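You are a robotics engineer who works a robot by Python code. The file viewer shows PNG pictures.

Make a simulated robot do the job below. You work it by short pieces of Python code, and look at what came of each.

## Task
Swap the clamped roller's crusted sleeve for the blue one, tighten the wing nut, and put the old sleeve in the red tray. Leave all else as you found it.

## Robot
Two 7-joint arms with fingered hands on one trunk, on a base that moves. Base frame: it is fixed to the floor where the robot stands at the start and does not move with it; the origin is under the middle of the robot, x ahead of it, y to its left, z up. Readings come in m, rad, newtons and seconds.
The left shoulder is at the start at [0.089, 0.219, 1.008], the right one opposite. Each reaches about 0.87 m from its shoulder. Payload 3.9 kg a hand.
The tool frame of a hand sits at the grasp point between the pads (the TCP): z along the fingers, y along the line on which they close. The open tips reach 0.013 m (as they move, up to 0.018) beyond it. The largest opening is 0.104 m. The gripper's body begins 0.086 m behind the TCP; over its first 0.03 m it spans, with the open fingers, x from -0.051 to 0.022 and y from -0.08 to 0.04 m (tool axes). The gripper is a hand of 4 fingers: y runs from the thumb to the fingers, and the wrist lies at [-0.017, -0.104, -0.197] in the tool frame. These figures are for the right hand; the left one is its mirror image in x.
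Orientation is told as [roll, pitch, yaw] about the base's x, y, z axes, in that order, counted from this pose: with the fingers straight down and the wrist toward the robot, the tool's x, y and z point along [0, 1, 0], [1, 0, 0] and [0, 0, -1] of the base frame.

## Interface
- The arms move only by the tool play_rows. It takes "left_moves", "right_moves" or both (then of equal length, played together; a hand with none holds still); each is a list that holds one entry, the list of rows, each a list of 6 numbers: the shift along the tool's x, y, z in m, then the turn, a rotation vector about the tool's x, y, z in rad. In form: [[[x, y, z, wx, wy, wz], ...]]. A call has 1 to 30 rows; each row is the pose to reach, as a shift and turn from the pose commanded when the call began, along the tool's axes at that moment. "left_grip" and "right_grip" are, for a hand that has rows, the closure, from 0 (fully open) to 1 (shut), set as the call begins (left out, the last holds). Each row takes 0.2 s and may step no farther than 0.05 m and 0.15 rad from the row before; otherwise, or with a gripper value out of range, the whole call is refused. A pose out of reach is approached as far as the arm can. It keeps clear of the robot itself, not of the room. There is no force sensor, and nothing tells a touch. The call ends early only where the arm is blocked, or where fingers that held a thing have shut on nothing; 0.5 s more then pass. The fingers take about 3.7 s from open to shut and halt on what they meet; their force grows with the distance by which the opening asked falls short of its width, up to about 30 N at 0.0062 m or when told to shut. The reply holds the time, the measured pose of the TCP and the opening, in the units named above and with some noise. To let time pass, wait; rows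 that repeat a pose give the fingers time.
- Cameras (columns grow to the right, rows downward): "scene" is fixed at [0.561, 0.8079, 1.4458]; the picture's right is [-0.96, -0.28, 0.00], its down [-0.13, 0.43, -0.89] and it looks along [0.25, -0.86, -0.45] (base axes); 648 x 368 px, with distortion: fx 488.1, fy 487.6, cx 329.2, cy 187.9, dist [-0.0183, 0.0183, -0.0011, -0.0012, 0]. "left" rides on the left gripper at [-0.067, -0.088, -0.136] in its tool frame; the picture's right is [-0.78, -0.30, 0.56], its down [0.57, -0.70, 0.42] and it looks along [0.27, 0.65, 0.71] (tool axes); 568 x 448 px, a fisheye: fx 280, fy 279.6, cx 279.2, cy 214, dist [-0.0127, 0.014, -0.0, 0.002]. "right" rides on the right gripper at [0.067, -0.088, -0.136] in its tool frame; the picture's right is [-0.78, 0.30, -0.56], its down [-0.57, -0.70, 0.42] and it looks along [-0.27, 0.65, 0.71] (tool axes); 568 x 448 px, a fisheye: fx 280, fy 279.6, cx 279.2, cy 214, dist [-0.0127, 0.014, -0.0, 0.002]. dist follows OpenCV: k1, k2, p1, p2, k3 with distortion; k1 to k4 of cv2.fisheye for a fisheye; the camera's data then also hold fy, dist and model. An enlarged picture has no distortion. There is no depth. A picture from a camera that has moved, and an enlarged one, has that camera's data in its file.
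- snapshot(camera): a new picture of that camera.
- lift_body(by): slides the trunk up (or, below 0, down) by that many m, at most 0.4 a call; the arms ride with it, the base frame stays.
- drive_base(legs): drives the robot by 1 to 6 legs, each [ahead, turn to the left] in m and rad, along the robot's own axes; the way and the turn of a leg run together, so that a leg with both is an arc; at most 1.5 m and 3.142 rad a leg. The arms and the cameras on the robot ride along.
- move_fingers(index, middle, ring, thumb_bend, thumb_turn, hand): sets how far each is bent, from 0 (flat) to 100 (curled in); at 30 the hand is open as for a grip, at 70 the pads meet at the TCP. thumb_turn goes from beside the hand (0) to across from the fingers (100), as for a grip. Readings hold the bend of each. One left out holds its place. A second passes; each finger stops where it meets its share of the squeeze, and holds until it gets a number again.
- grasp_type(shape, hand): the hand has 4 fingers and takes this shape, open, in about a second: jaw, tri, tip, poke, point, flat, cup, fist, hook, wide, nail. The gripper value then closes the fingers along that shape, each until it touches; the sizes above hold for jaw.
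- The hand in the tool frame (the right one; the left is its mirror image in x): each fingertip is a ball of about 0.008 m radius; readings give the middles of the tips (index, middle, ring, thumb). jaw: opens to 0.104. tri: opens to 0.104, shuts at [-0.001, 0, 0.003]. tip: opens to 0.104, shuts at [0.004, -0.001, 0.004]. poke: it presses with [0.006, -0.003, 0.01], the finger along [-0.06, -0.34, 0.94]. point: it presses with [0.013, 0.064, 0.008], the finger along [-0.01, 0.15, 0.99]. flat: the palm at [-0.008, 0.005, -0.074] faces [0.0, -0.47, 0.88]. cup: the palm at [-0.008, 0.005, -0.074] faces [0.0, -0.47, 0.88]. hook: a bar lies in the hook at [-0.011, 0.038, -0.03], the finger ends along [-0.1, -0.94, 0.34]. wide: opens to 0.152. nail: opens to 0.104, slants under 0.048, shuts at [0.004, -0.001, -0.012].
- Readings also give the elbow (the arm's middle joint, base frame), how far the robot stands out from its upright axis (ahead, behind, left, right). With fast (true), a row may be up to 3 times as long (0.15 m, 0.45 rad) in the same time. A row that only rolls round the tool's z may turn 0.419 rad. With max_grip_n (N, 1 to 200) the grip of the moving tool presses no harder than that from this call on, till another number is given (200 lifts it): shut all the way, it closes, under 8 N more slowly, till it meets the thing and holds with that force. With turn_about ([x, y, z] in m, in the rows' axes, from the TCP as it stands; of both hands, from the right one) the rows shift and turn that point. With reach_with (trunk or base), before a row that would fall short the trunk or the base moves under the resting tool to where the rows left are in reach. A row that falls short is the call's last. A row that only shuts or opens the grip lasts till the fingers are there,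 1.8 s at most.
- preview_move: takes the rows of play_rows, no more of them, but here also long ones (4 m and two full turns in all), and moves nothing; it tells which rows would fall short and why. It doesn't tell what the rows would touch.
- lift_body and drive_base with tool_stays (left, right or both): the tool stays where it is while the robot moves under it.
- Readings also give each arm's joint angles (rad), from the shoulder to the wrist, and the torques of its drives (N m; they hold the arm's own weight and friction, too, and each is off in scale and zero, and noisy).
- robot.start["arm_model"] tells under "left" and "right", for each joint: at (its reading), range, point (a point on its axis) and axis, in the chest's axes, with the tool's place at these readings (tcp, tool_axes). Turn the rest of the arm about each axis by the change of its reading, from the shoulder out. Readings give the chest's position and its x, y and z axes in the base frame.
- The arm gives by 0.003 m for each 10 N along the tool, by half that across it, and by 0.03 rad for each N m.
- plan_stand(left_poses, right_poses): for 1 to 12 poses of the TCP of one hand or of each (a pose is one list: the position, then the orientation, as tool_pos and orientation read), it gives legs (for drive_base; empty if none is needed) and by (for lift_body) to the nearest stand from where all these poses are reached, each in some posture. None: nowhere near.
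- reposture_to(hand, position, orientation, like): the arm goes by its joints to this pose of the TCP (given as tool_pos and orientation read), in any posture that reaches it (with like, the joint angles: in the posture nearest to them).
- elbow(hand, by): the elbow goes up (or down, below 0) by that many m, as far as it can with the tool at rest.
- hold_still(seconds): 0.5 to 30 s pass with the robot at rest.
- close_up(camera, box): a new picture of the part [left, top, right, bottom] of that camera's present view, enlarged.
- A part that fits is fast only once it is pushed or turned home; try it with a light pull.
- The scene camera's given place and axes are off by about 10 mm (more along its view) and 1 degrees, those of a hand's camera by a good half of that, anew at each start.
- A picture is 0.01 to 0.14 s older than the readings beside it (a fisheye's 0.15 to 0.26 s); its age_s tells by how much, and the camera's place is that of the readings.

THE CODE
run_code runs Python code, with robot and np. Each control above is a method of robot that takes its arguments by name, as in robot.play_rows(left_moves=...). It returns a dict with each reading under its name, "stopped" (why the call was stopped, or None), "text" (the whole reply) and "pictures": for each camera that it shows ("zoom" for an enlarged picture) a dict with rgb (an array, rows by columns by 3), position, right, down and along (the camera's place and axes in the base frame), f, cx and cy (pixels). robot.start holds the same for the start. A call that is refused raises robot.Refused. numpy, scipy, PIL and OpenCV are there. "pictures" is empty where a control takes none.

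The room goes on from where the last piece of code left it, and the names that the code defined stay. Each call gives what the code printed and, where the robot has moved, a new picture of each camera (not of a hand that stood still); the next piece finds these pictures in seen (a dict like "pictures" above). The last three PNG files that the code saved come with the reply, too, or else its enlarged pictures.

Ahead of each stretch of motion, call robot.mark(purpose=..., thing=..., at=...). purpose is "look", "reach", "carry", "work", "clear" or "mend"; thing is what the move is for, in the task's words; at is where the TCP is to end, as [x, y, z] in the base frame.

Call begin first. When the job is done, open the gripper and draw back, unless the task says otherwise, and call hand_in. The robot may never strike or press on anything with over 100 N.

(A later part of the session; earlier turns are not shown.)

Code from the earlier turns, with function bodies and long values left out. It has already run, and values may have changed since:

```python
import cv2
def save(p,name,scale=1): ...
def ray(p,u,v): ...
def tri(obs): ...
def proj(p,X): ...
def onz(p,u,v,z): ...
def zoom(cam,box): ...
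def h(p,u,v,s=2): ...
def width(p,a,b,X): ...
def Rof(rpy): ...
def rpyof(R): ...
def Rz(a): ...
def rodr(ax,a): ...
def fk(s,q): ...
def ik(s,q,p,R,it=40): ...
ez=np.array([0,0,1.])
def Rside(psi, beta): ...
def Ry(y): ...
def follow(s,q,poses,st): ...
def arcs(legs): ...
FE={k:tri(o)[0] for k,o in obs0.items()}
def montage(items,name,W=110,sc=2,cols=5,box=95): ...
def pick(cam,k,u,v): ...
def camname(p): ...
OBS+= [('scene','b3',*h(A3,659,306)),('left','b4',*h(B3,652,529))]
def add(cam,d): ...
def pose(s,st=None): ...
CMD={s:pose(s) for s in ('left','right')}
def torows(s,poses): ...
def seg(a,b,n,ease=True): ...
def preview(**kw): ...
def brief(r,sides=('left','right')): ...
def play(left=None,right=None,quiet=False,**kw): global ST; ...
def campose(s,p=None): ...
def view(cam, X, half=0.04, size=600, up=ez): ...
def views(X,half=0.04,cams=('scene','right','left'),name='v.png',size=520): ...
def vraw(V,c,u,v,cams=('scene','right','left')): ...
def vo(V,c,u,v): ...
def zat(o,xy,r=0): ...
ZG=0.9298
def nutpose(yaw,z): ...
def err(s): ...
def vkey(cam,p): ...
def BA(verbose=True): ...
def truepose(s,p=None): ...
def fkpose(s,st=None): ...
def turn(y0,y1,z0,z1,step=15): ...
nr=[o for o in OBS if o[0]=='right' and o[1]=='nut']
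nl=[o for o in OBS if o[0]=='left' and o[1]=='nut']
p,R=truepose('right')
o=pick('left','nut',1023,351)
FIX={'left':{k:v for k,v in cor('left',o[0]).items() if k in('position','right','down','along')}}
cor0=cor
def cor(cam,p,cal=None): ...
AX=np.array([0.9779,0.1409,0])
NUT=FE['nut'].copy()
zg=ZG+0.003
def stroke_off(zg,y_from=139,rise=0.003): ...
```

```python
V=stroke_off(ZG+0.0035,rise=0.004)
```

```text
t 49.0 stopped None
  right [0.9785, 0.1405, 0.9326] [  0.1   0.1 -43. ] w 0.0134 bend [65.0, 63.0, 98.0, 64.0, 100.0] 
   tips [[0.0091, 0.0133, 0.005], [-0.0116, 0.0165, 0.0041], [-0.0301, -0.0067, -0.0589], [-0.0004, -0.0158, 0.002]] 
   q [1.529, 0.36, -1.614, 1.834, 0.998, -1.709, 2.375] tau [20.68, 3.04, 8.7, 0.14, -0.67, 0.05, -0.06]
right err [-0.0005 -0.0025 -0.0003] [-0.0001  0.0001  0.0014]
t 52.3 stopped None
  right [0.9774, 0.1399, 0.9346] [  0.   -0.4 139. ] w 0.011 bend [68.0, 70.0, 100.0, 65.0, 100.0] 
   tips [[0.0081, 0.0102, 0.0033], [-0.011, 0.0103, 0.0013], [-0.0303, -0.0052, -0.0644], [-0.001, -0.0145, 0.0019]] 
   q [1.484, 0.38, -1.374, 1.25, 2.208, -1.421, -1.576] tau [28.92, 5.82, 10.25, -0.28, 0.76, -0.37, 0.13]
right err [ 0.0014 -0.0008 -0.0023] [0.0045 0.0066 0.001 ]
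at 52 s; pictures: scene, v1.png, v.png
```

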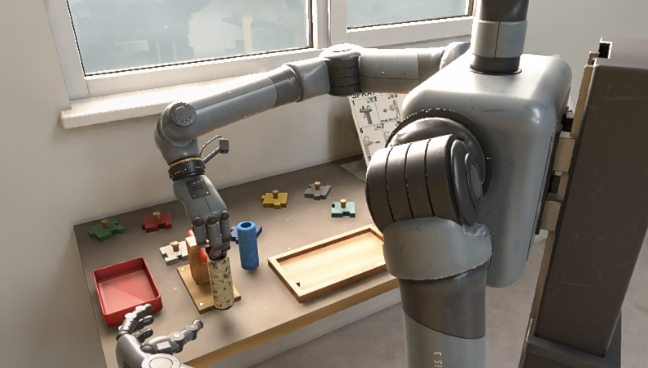

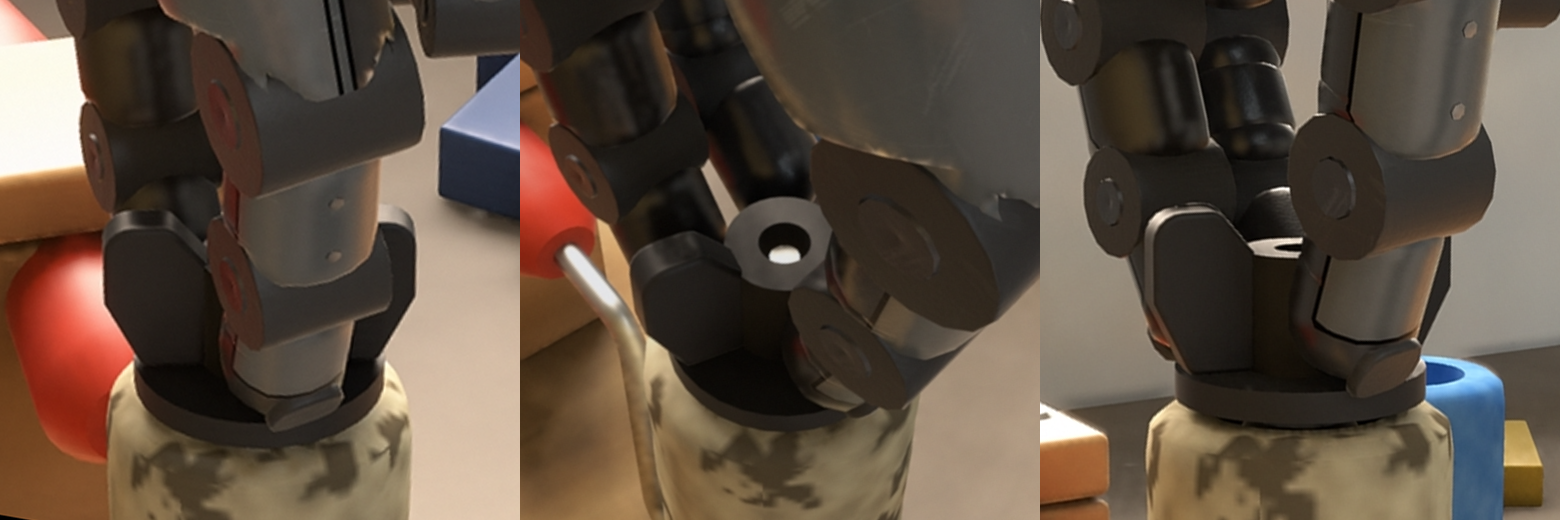

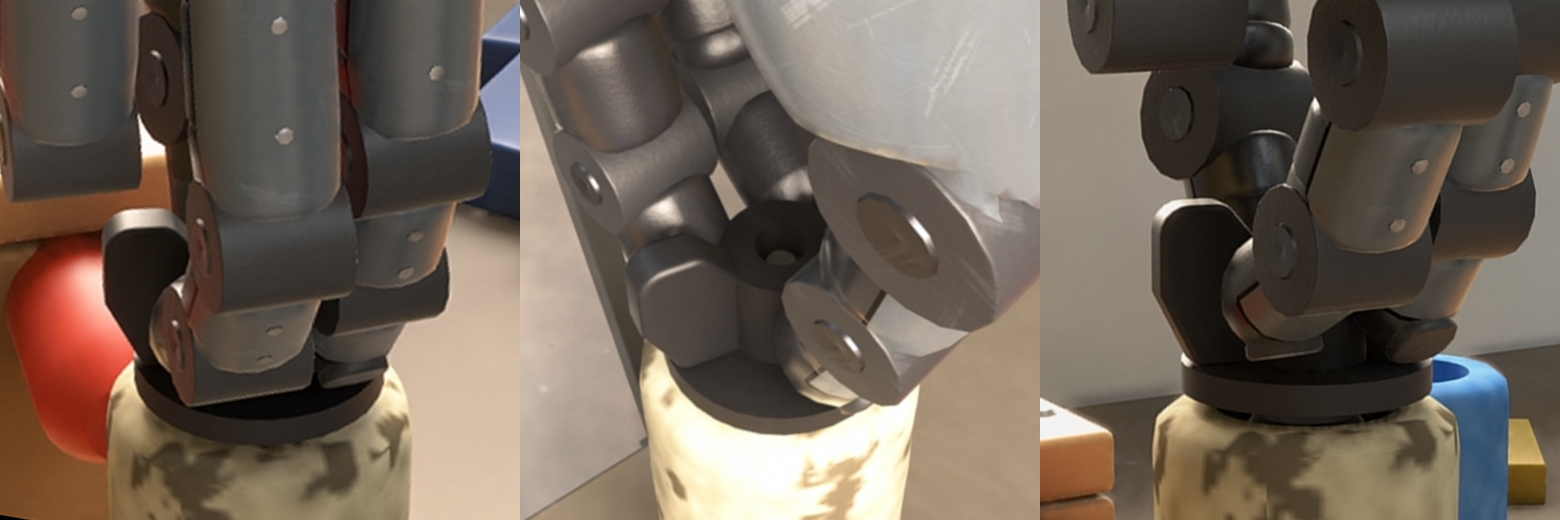

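```python
def flange(V):
    g=V['scene']['rgb'][:,250:272].astype(float).mean((1,2));d=np.diff(g);i=330+np.argmax(d[330:470]);w=d[i-3:i+4];return (w*np.arange(i-3,i+4)).sum()/w.sum()+.5
print(flange(V))
V=stroke_off(ZG+0.004,rise=0.004);print(flange(V))
```

```text
419.6464234277485
t 59.9 stopped None
  right [0.9775, 0.1406, 0.9331] [  0.1  -0.1 -42.8] w 0.0121 bend [65.0, 63.0, 99.0, 66.0, 100.0] 
   tips [[0.0077, 0.014, 0.0052], [-0.0105, 0.0167, 0.004], [-0.0302, -0.0074, -0.0601], [-0.0002, -0.0147, 0.0028]] 
   q [1.569, 0.365, -1.632, 1.847, 1.031, -1.688, 2.393] tau [19.73, 3.71, 8.53, -0.31, -0.45, -0.02, -0.06]
right err [-0.0013 -0.0006 -0.0006] [-0.0016 -0.0028  0.0037]
t 63.2 stopped None
  right [0.9772, 0.1397, 0.9348] [ -0.1  -0.3 138.7] w 0.011 bend [68.0, 70.0, 100.0, 66.0, 100.0] 
   tips [[0.0072, 0.0113, 0.0034], [-0.0104, 0.0115, 0.0009], [-0.0296, -0.0037, -0.0652], [0.0007, -0.0136, 0.0033]] 
   q [1.456, 0.382, -1.335, 1.258, 2.169, -1.436, -1.557] tau [27.91, 3.44, 10.67, 0.82, 1.6, -0.32, 0.09]
right err [ 0.0006 -0.0016 -0.0028] [ 0.008   0.0047 -0.0037]
416.71594068582016
at 63 s; pictures: scene, v1.png, v.png
```

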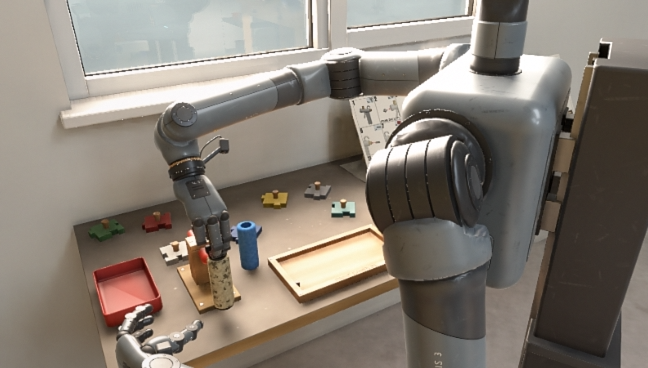

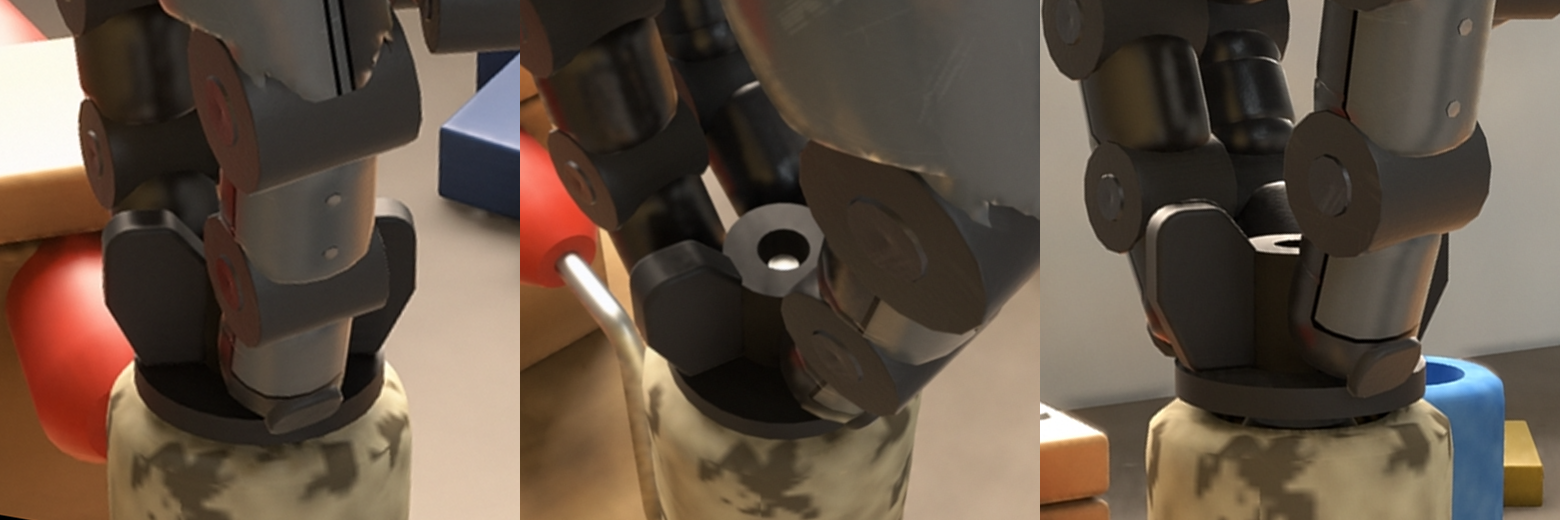

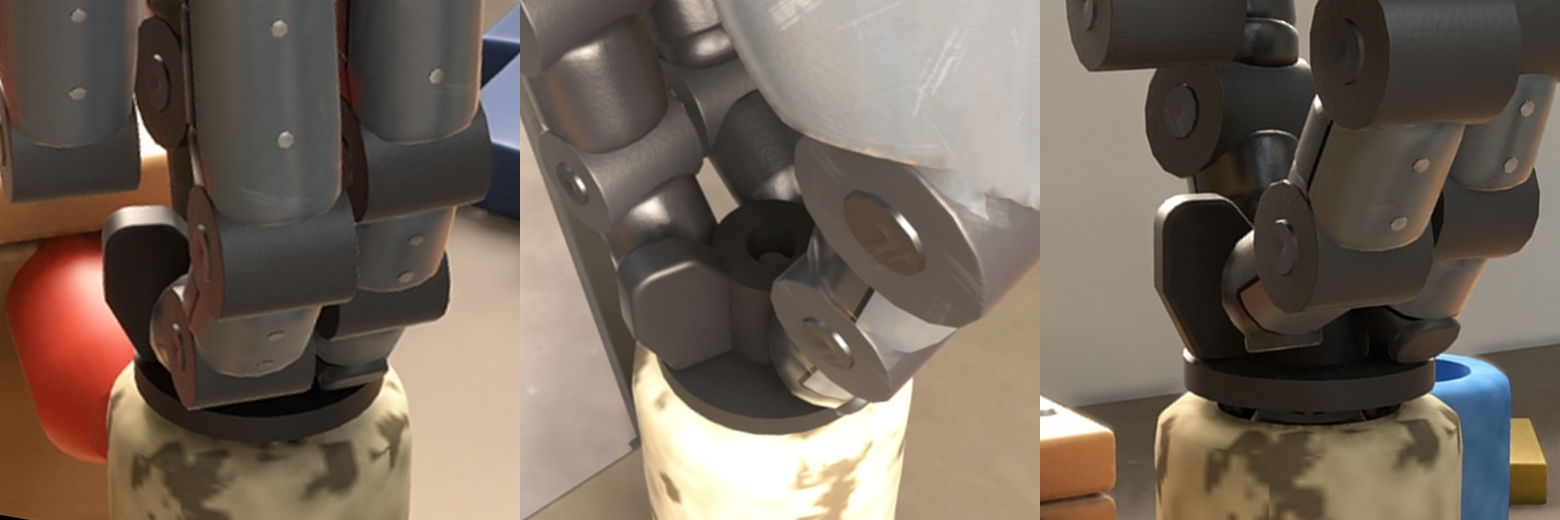

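```python
def flange(V):
    g=V['scene']['rgb'][:,300:320].astype(float).mean((1,2));d=np.diff(g);i=390+np.argmax(d[390:460]);w=d[i-3:i+4];return (w*np.arange(i-3,i+4)).sum()/w.sum()+.5
print(flange(V))
V=stroke_off(ZG+0.0042,rise=0.004);print(flange(V))
```

```text
410.6481481481481
t 70.2 stopped None
  right [0.9785, 0.1417, 0.9333] [  0.1  -0.2 -42.9] w 0.0133 bend [64.0, 70.0, 99.0, 64.0, 100.0] 
   tips [[0.0076, 0.0147, 0.0046], [-0.0106, 0.0115, 0.0005], [-0.0301, -0.0071, -0.06], [0.0, -0.0146, 0.0017]] 
   q [1.517, 0.36, -1.595, 1.841, 0.984, -1.728, 2.37] tau [20.8, 4.21, 8.89, -0.35, -0.77, -0.19, -0.08]
right err [-0.0022 -0.0004  0.0007] [-0.0006 -0.004   0.0021]
t 73.3 stopped None
  right [0.9776, 0.1408, 0.9347] [ -0.2  -0.4 138.9] w 0.0122 bend [68.0, 70.0, 100.0, 65.0, 100.0] 
   tips [[0.0086, 0.0117, 0.0039], [-0.0106, 0.0115, 0.0005], [-0.0299, -0.0042, -0.0642], [0.0, -0.0146, 0.0017]] 
   q [1.461, 0.379, -1.344, 1.253, 2.176, -1.431, -1.564] tau [27.61, 4.01, 10.25, 0.04, 0.94, -0.04, 0.04]
right err [ 0.0007 -0.0014 -0.0017] [ 0.0102  0.0049 -0.0009]
407.5693333333333
at 73 s; pictures: scene, v1.png, v.png
```

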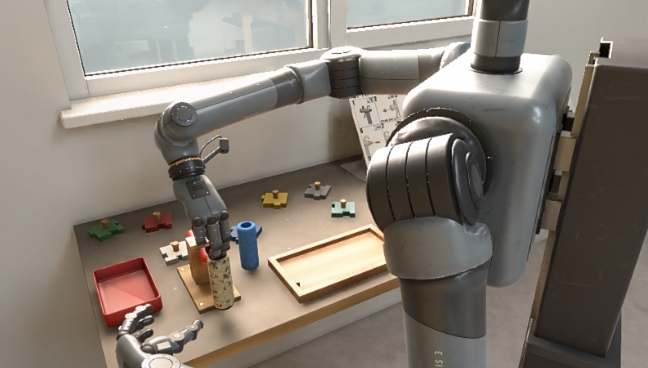

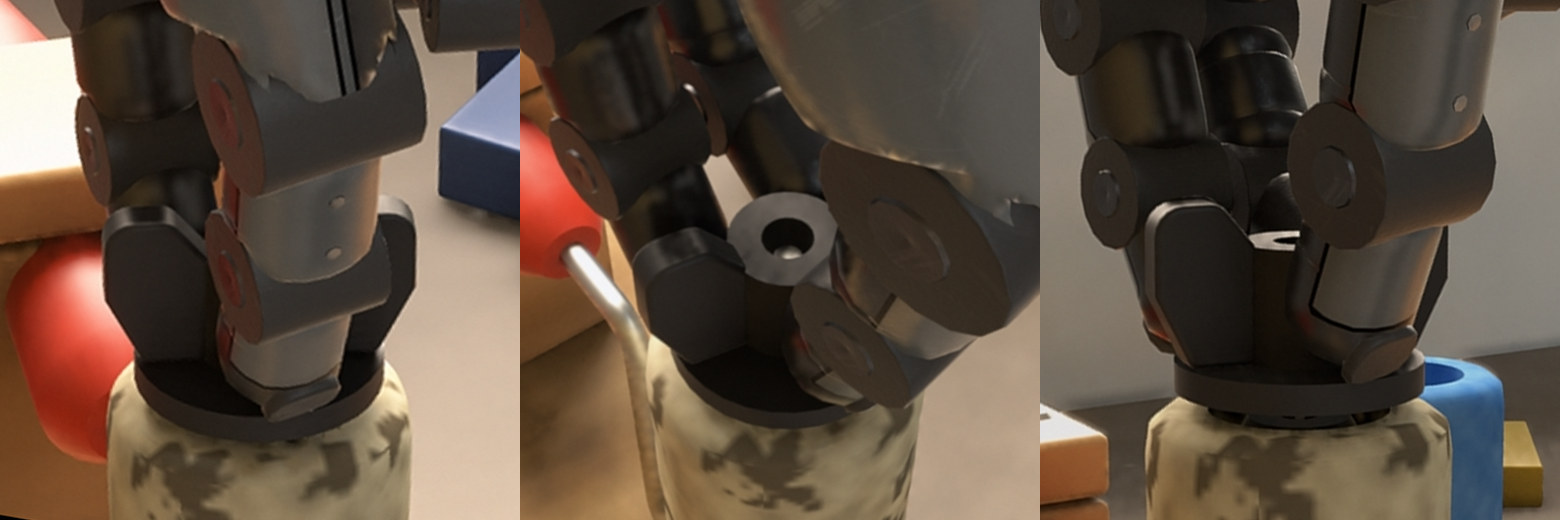

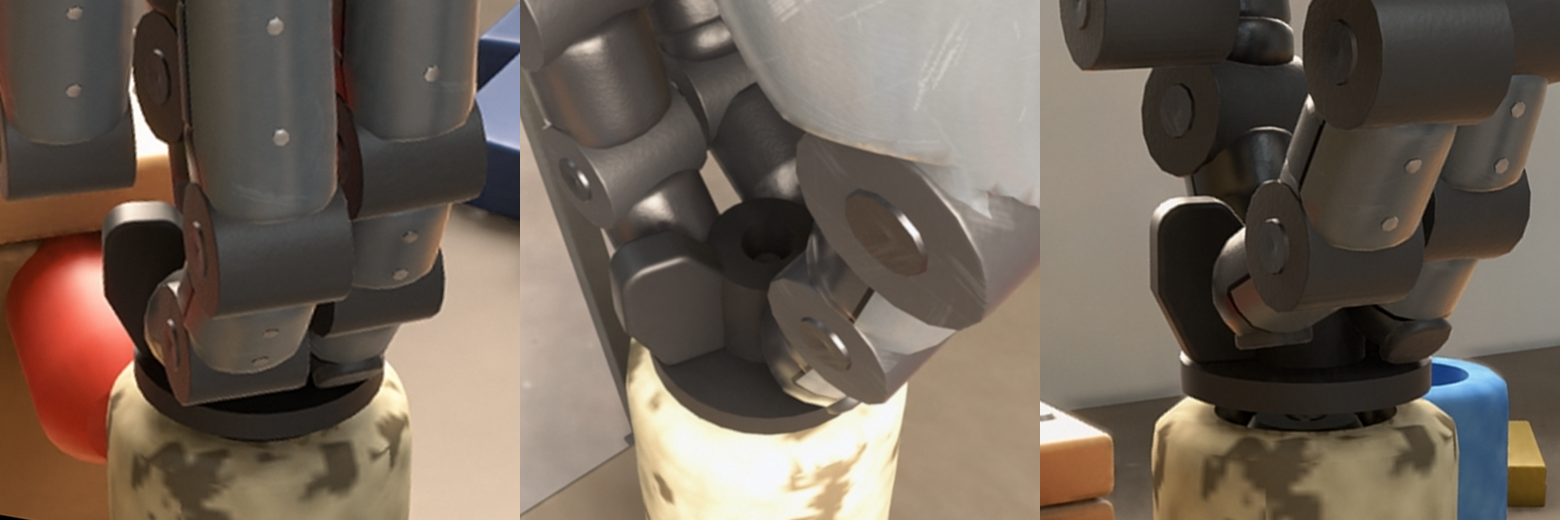

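```python
nst=6;f0=flange(V)
for i in range(2):
    V=stroke_off(ZG+0.0016+0.0005*nst,rise=0.004)
    if V is None: break
    nst+=1;f1=flange(V);print('stroke',nst,'rise px',f0-f1);d=f0-f1;f0=f1
    if not 2.2<d<4.0: break
```

```text
t 80.5 stopped None
  right [0.9804, 0.1404, 0.9342] [  0.1  -0.1 -43. ] w 0.0155 bend [65.0, 63.0, 99.0, 63.0, 100.0] 
   tips [[0.0079, 0.0132, 0.003], [-0.0109, 0.0175, 0.0032], [-0.03, -0.007, -0.0595], [0.0002, -0.016, 0.0023]] 
   q [1.525, 0.354, -1.616, 1.831, 0.991, -1.707, 2.379] tau [19.96, 3.01, 8.72, 0.18, -0.38, 0.03, -0.12]
right err [ 0.     -0.0008 -0.0013] [-0.0016 -0.002  -0.    ]
t 83.8 stopped None
  right [0.9766, 0.1419, 0.934] [ -0.5  -0.5 139.1] w 0.0139 bend [65.0, 70.0, 100.0, 64.0, 100.0] 
   tips [[0.0078, 0.013, 0.0044], [-0.0111, 0.011, 0.0012], [-0.0302, -0.0048, -0.0636], [-0.0004, -0.0146, 0.002]] 
   q [1.494, 0.387, -1.384, 1.257, 2.224, -1.408, -1.581] tau [27.78, 4.28, 10.94, 0.42, 1.3, 0.43, -0.01]
right err [ 0.0002 -0.0002 -0.0032] [0.0148 0.0015 0.0019]
stroke 7 rise px 2.9700164652302874
t 91.1 stopped None
  right [0.9778, 0.1411, 0.9331] [  0.2   0.1 -42.9] w 0.0158 bend [64.0, 62.0, 98.0, 65.0, 100.0] 
   tips [[0.0077, 0.0153, 0.0045], [-0.011, 0.018, 0.0044], [-0.0296, -0.0071, -0.0588], [0.0009, -0.0143, 0.003]] 
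   q [1.562, 0.36, -1.639, 1.838, 1.028, -1.679, 2.396] tau [21.09, 4.35, 8.73, -0.45, -0.72, -0.31, -0.08]
right err [-0.0014  0.0016  0.0007] [0.0021 0.0014 0.0019]
t 94.4 stopped None
  right [0.9781, 0.139, 0.9357] [ -0.3  -0.3 139. ] w 0.0129 bend [68.0, 69.0, 100.0, 66.0, 100.0] 
   tips [[0.0076, 0.0124, 0.003], [-0.0112, 0.0109, 0.0022], [-0.0303, -0.004, -0.0636], [0.0009, -0.0135, 0.0025]] 
   q [1.456, 0.382, -1.34, 1.26, 2.168, -1.431, -1.564] tau [27.21, 2.75, 10.23, 0.91, 1.55, 0.1, 0.05]
right err [ 0.0006 -0.0022 -0.0027] [0.0099 0.0006 0.0009]
stroke 8 rise px -29.555844525313432
at 94 s; pictures: scene, v1.png, v.png
```

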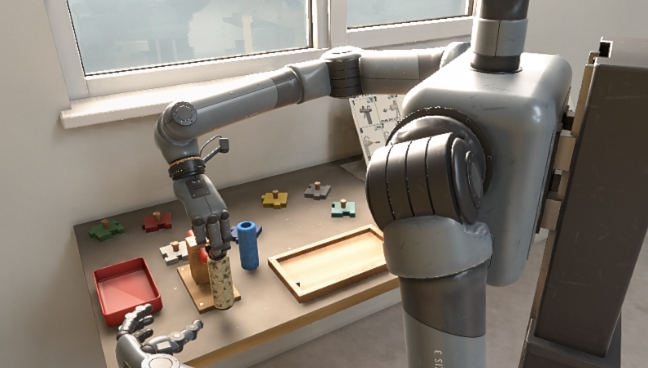

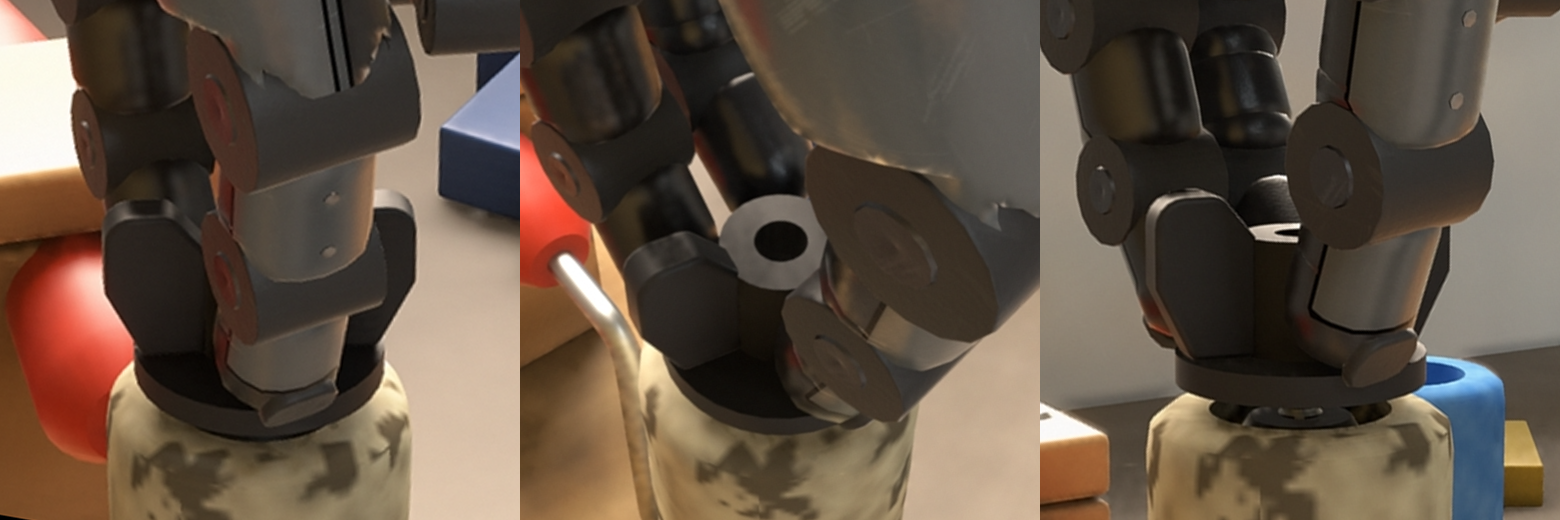

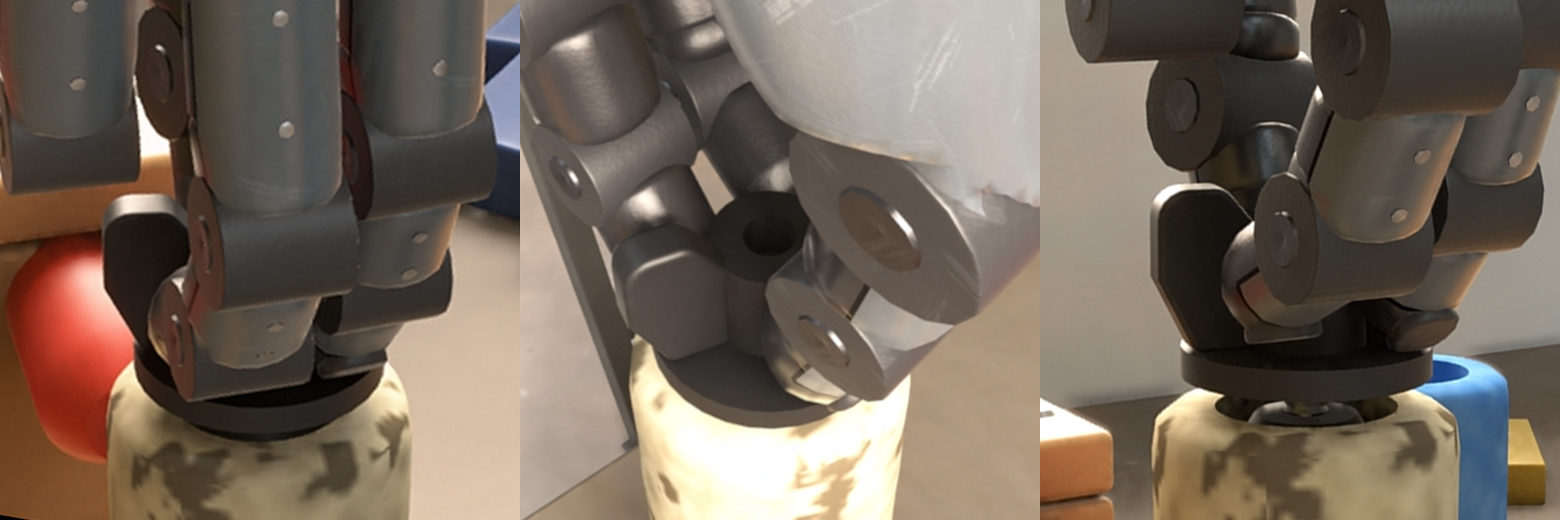

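```python
def flange(V,lo=370,hi=420):
    g=V['scene']['rgb'][:,300:320].astype(float).mean((1,2));d=np.diff(g);i=lo+np.argmax(d[lo:hi]);w=d[i-3:i+4];return (w*np.arange(i-3,i+4)).sum()/w.sum()+.5
print(flange(V,392,420), 407.57-2.97)
W=views(NUT-0.018*ez,0.02,cams=('scene','left'),size=700)
```

```text
401.51724137931035 404.59999999999997
at 94 s; pictures: v.png
```

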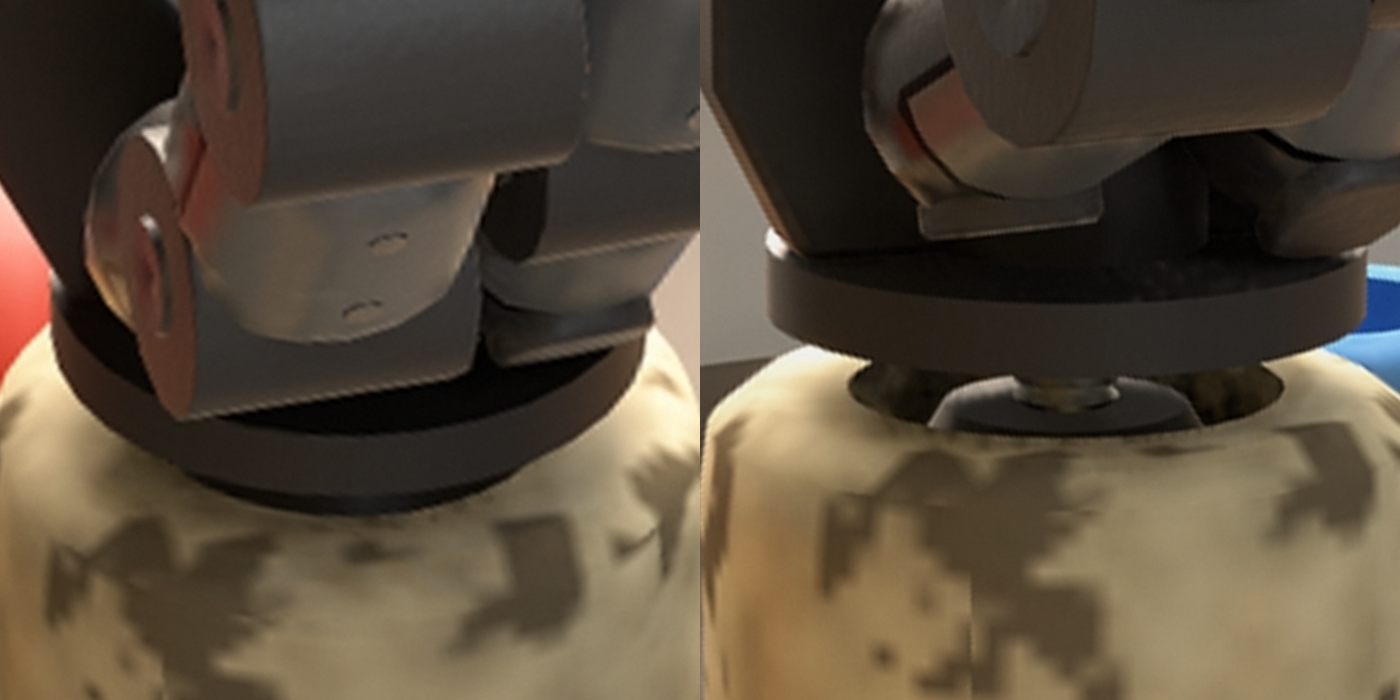

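```python
import datetime;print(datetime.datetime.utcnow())
TH=np.array([0.0,-0.0342,0.0025])
def thumbpose(ang,rad,zt,yaw=47):
    R=Ry(yaw);a=np.radians(ang);return AX+np.array([rad*np.cos(a),rad*np.sin(a),zt])-R@TH,R
def spin(a0,a1,z0,z1,rad=0.0203,step=24,yaw=47):
    n=int(np.ceil(abs(a1-a0)/step));return [thumbpose(a0+(a1-a0)*i/n,rad,z0+(z1-z0)*i/n,yaw) for i in range(1,n+1)]
zt0=0.9372
robot.mark(purpose='work',thing='wing nut',at=[float(x) for x in thumbpose(555,0.0203,zt0)[0]])
r=play(right=[CMD['right']],right_grip=0.5,quiet=True)
zc=CMD['right'][0][2]-0.0025
P=[thumbpose(319+21*t,0.0335-0.0125*t,zc+(zt0-zc)*t,139-92*t) for t in np.arange(1,7)/6]+spin(340,555,zt0,zt0+0.0005,step=20)
r=play(right=P);err('right')
V=views(NUT,0.035);print(flange(V,385,415))
```

```text
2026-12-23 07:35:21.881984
Traceback (most recent call last):
  File "code29", line 12, in <module>
    r=play(right=P);err('right')
  File "code11", line 9, in play
    r=robot.play_rows(**{s+'_moves':[torows(s,P)] for s,P in mv.items()},**kw);ST=r;LOG.append({k:v for k,v in r.items() if k!='pictures'})
Refused: row 1 steps farther than a row can; nothing moved
at 96 s; pictures: scene, right
```

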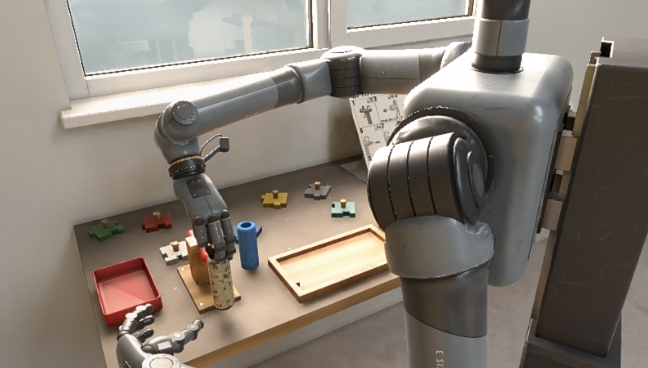

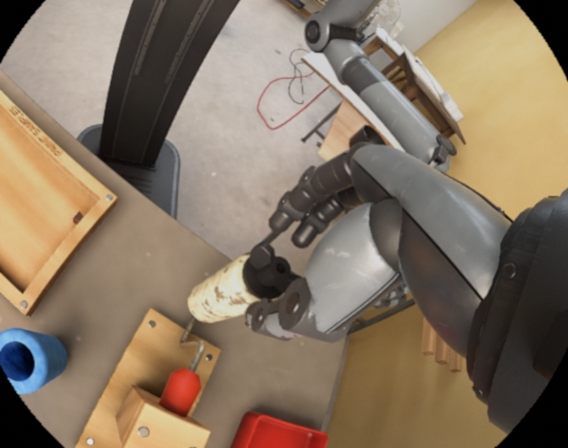

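```python
V=views(NUT,0.035,name='v1.png')
P=[thumbpose(319+21*t,0.0335-0.0125*t,zc+(zt0-zc)*t,139-92*t) for t in np.arange(1,12)/11]+spin(340,555,zt0,zt0+0.0005,step=20)
r=play(right=P);err('right')
V=views(NUT,0.035);print(flange(V,385,415))
```

```text
t 100.8 stopped None
  right [0.9809, 0.1598, 0.9379] [ 0.1 -0.1 47. ] w 0.0511 bend [50.0, 50.0, 95.0, 50.0, 100.0] 
   tips [[0.0097, 0.033, 0.0034], [-0.0114, 0.0338, 0.0048], [-0.0301, -0.008, -0.0555], [-0.0001, -0.0351, 0.0031]] 
   q [1.772, 0.689, -1.944, 1.979, 0.899, -0.454, 1.11] tau [21.57, 5.98, 8.32, -1.67, -0.35, 0.53, -0.09]
right err [-0.0001 -0.0018 -0.001 ] [-0.0001 -0.002   0.0023]
399.42116182572613
at 101 s; pictures: scene, right, v1.png, v.png
```

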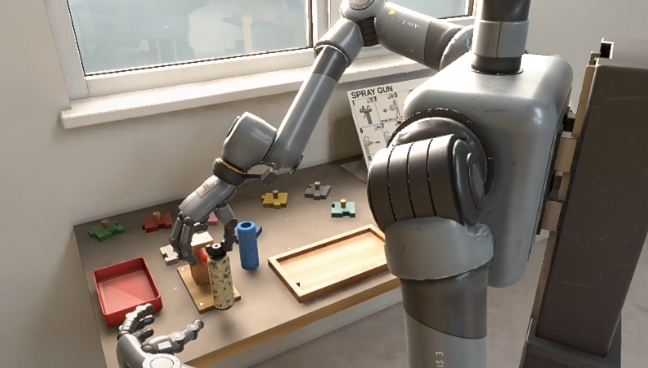

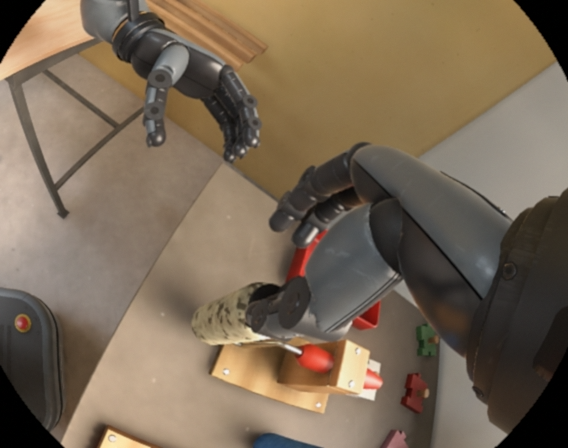

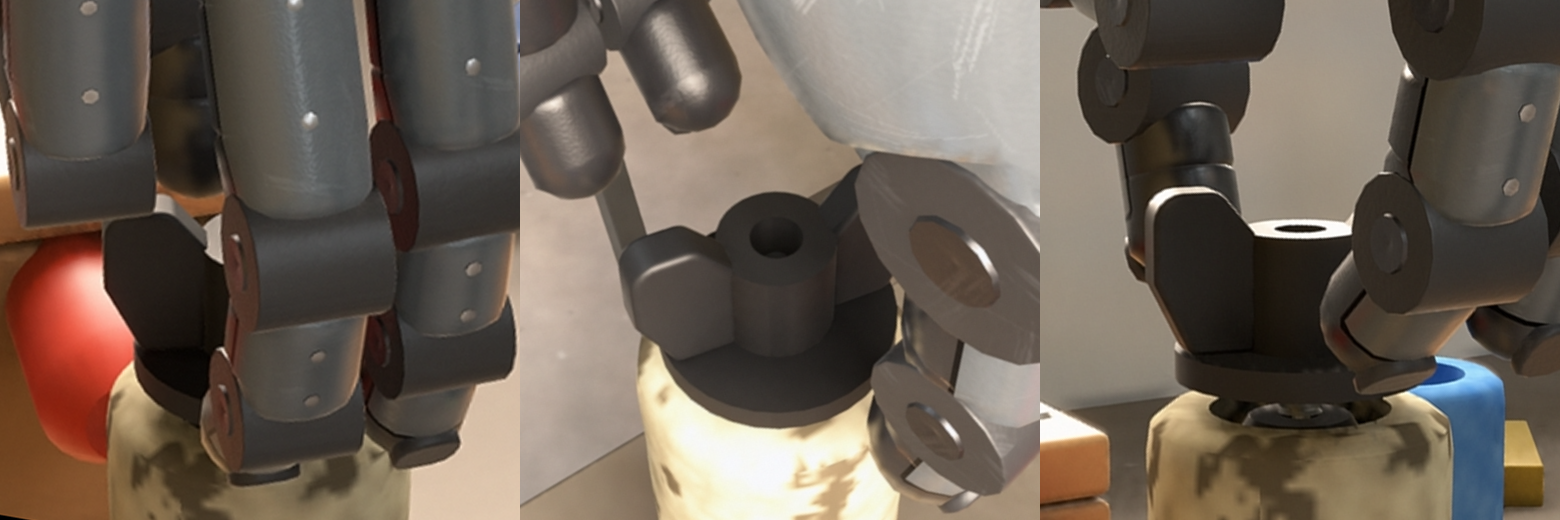

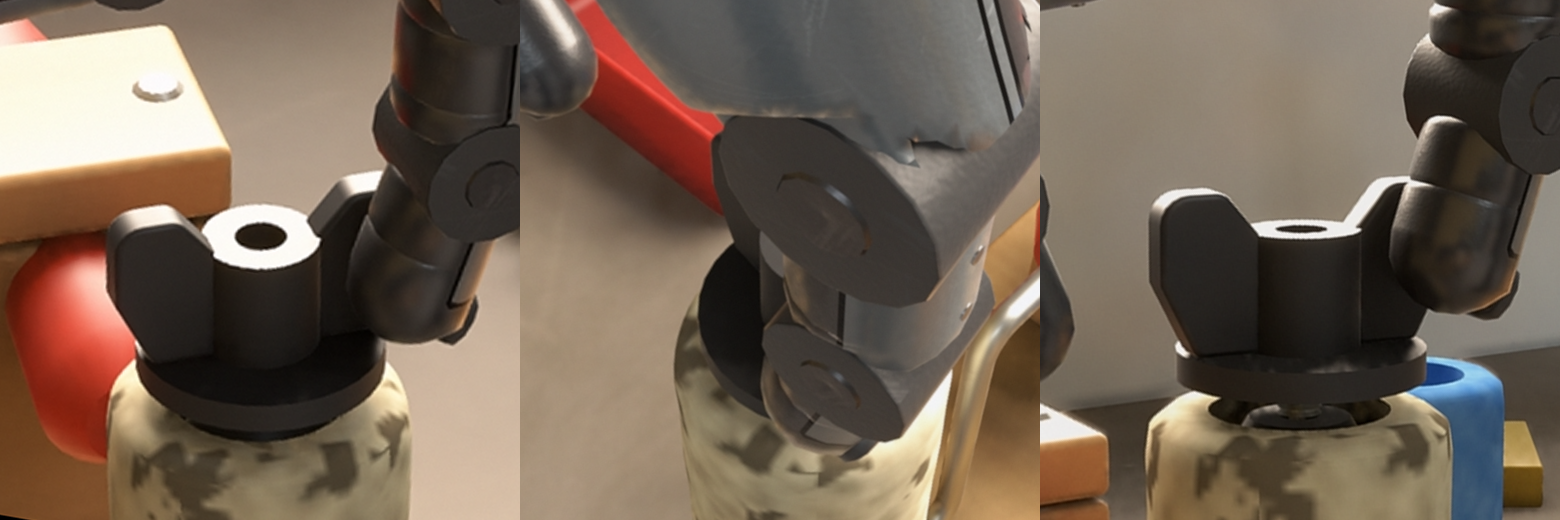

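```python
def hole(V,c='scene'):
    g=V[c]['rgb'].astype(float).mean(2)[150:300,215:305];m=(g<120).astype(np.uint8)
    n,lab,st,ce=cv2.connectedComponentsWithStats(m)
    return [(ce[i]+[215,150]).round(1) for i in range(1,n) if st[i,0]>0 and st[i,0]+st[i,2]<90 and st[i,4]>150]
print(hole(V),hole(V,'left'))
r=play(right=spin(555,915,zt0+0.0005,zt0+0.001));err('right')
V=views(NUT,0.035);print(flange(V,385,415),hole(V),hole(V,'left'))
```

```text
[array([260.4, 236.1])] [array([260.7, 228.7])]
t 104.1 stopped None
  right [0.9793, 0.16, 0.9392] [ 0.1 -0.1 47. ] w 0.0511 bend [50.0, 50.0, 95.0, 50.0, 100.0] 
   tips [[0.0097, 0.033, 0.0034], [-0.0114, 0.0338, 0.0048], [-0.0301, -0.008, -0.0555], [-0.0001, -0.0351, 0.0031]] 
   q [1.777, 0.695, -1.941, 1.988, 0.902, -0.457, 1.11] tau [21.73, 5.46, 8.43, -1.94, -0.34, 0.49, -0.09]
right err [-0.0031 -0.002  -0.0004] [ 0.001  -0.0032 -0.0007]
399.90974529346624 [array([260.6, 236.1])] [array([260.3, 228.1])]
at 104 s; pictures: scene, v.png
```

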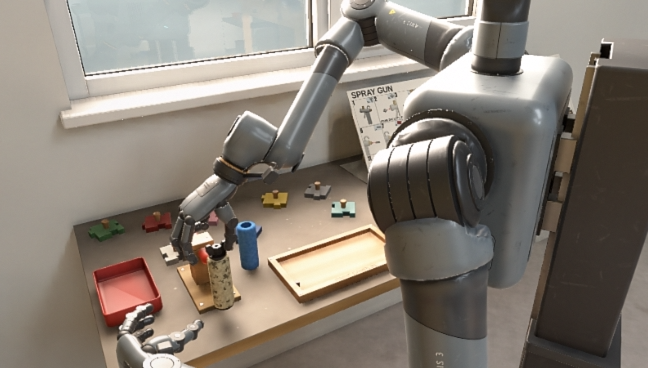

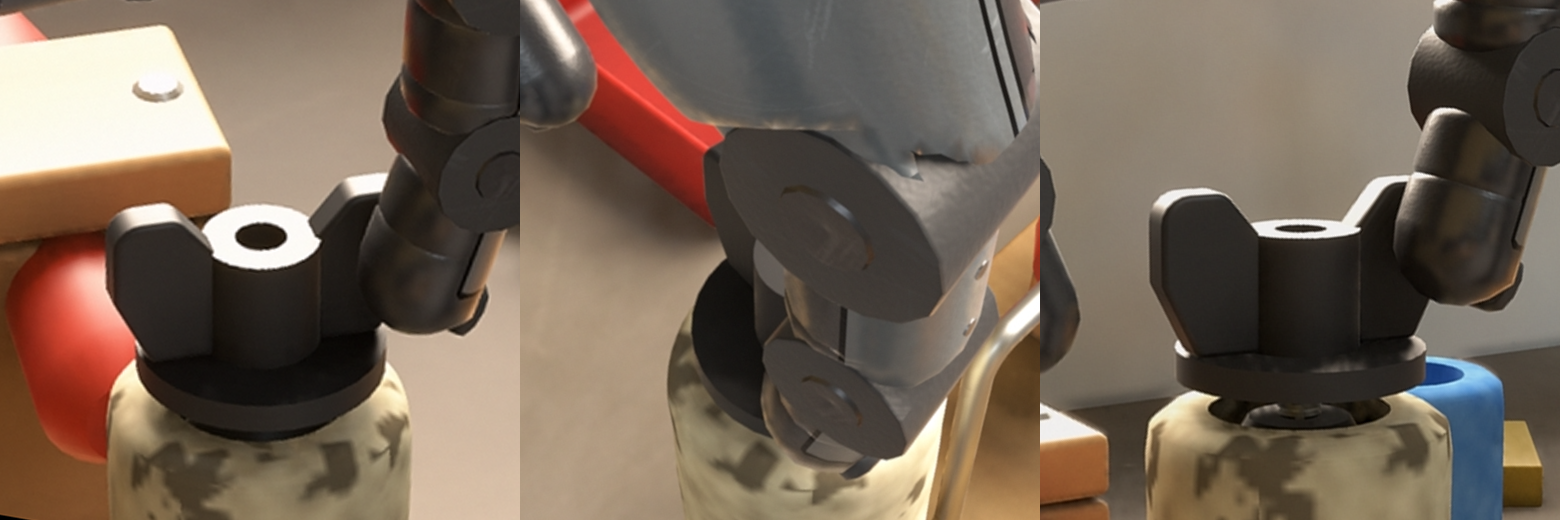

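```python
w1=tri([vo(V,'scene',146,213),vo(V,'left',1185,191)]);w2=tri([vo(V,'scene',368,181),vo(V,'left',1400,179)])
print(w1,w2,np.degrees(np.arctan2(*(w1[0]-w2[0])[1::-1])))
print('hub top',tri([vo(V,'scene',260.6,236.1),vo(V,'left',1300.3,228.1)]))
Vfree=V
zg=0.9348;YG=-39
tg=nutpose(YG,zg)
robot.mark(purpose='reach',thing='wing nut',at=[float(x) for x in tg[0]])
r=play(right=seg(CMD['right'],tg,11,ease=False));err('right')
V=views(NUT,0.035,name='v1.png')
r=play(right=[CMD['right']],right_grip=1.0,max_grip_n=12);err('right')
V=views(NUT,0.035)
```

```text
(array([0.9896, 0.1517, 0.9427]), [0.0008, 0.0008]) (array([0.9674, 0.1296, 0.9428]), [0.0004, 0.0004]) 44.86544589021343
hub top (array([0.9778, 0.1409, 0.937 ]), [0.0002, 0.0002])
t 106.7 stopped None
  right [0.9782, 0.1414, 0.9326] [  0.1   0.1 -39.1] w 0.0511 bend [50.0, 50.0, 95.0, 50.0, 100.0] 
   tips [[0.0097, 0.033, 0.0034], [-0.0114, 0.0338, 0.0048], [-0.0301, -0.008, -0.0555], [-0.0001, -0.0351, 0.0031]] 
   q [1.637, 0.382, -1.696, 1.873, 1.056, -1.593, 2.381] tau [20.73, 5.37, 8.75, -1.18, -0.82, -0.33, -0.02]
right err [-0.0006 -0.0001 -0.0006] [ 0.0008  0.     -0.0026]
t 109.4 stopped None
  right [0.9781, 0.1421, 0.9341] [ -0.1  -0.1 -39. ] w 0.0146 bend [65.0, 62.0, 99.0, 65.0, 100.0] 
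   tips [[0.0083, 0.0132, 0.0039], [-0.0108, 0.018, 0.0042], [-0.0296, -0.0076, -0.0602], [0.0003, -0.0144, 0.0029]] 
   q [1.641, 0.382, -1.698, 1.873, 1.056, -1.595, 2.379] tau [19.1, 4.41, 7.76, -0.77, -0.41, -0.05, -0.08]
right err [-0.0015 -0.0015  0.0007] [-0.0008 -0.0021  0.0019]
at 109 s; pictures: scene, right, v1.png, v.png
```

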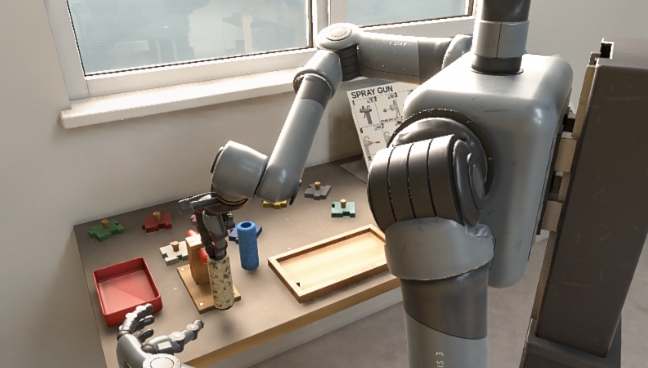

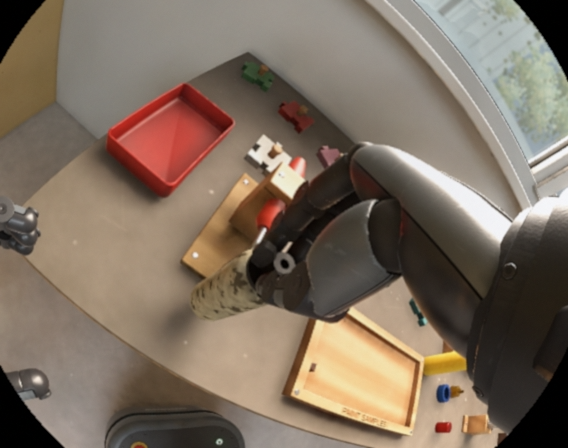

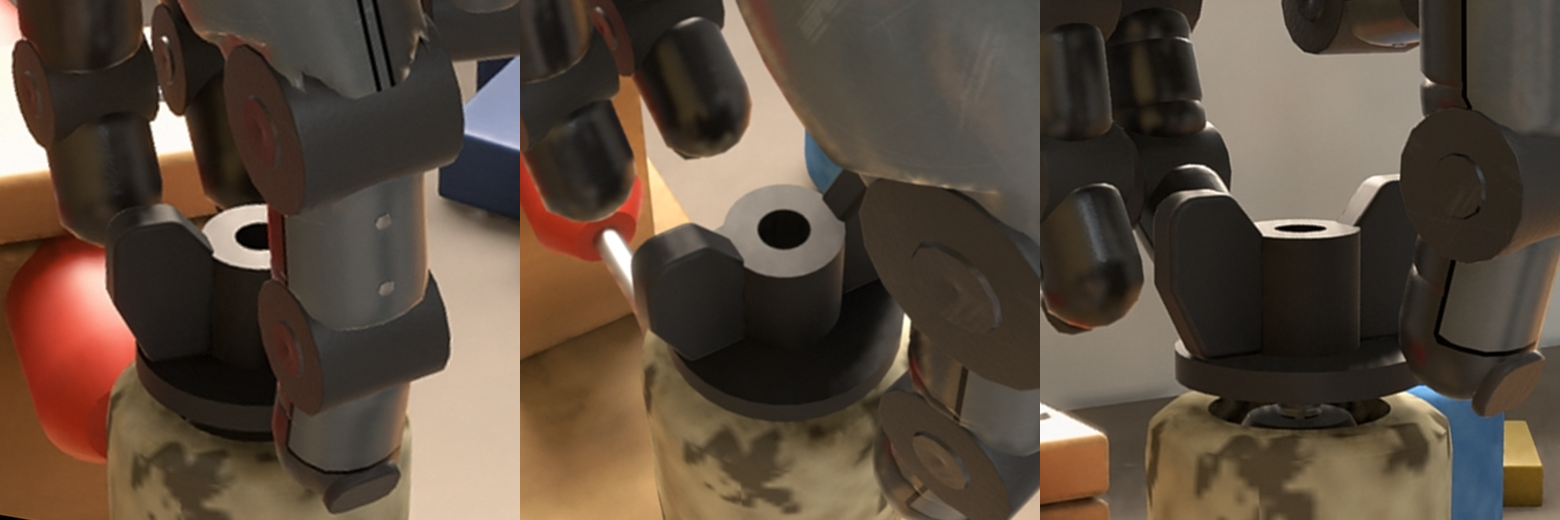

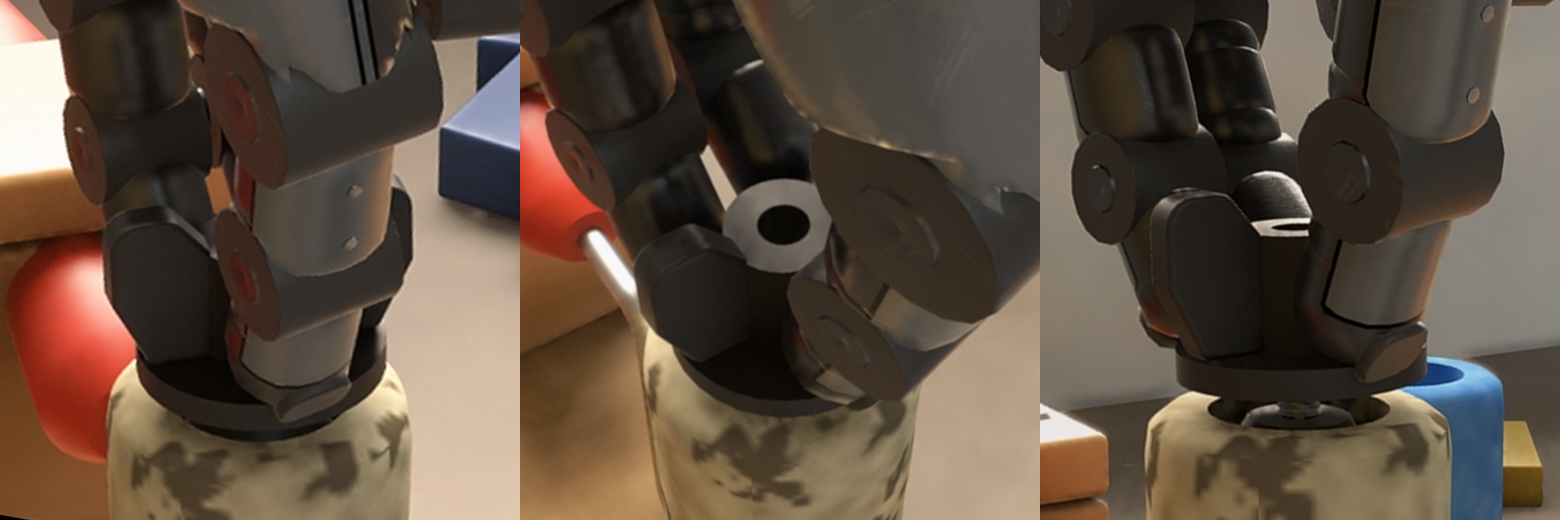

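```python
zg=0.9370
tg=nutpose(YG,zg)
robot.mark(purpose='mend',thing='wing nut',at=[float(x) for x in tg[0]])
r=play(right=[CMD['right'],nutpose(YG,zg-0.001),tg],right_grip=0.72)
r=play(right=[CMD['right']],right_grip=1.0,max_grip_n=10);err('right')
V=views(NUT,0.035);Vgrip=V
HB0=zoom('right',[235,220,330,315]);save(HB0,'hb0.png')
```

```text
t 110.9 stopped None
  right [0.978, 0.1417, 0.9346] [ -0.1  -0.1 -39. ] w 0.0287 bend [58.0, 58.0, 95.0, 59.0, 100.0] 
   tips [[0.0092, 0.0221, 0.0048], [-0.0106, 0.0234, 0.0045], [-0.0293, -0.0068, -0.0545], [0.0002, -0.0241, 0.0031]] 
   q [1.641, 0.384, -1.695, 1.874, 1.058, -1.597, 2.375] tau [21.12, 5.81, 8.69, -0.85, -0.85, -0.32, -0.07]
t 112.6 stopped None
  right [0.9781, 0.1429, 0.9361] [ -0.1  -0.1 -39. ] w 0.0098 bend [68.0, 68.0, 98.0, 65.0, 100.0] 
   tips [[0.0082, 0.0105, 0.0037], [-0.0115, 0.0114, 0.0033], [-0.0306, -0.0069, -0.0589], [-0.0004, -0.0145, 0.0022]] 
   q [1.641, 0.38, -1.693, 1.871, 1.058, -1.597, 2.375] tau [19.24, 5.5, 7.73, -0.97, -0.45, -0.36, -0.11]
right err [-0.0023  0.0006 -0.0019] [-0.0017  0.0001  0.0005]
at 113 s; pictures: scene, right, v.png, hb0.png
```

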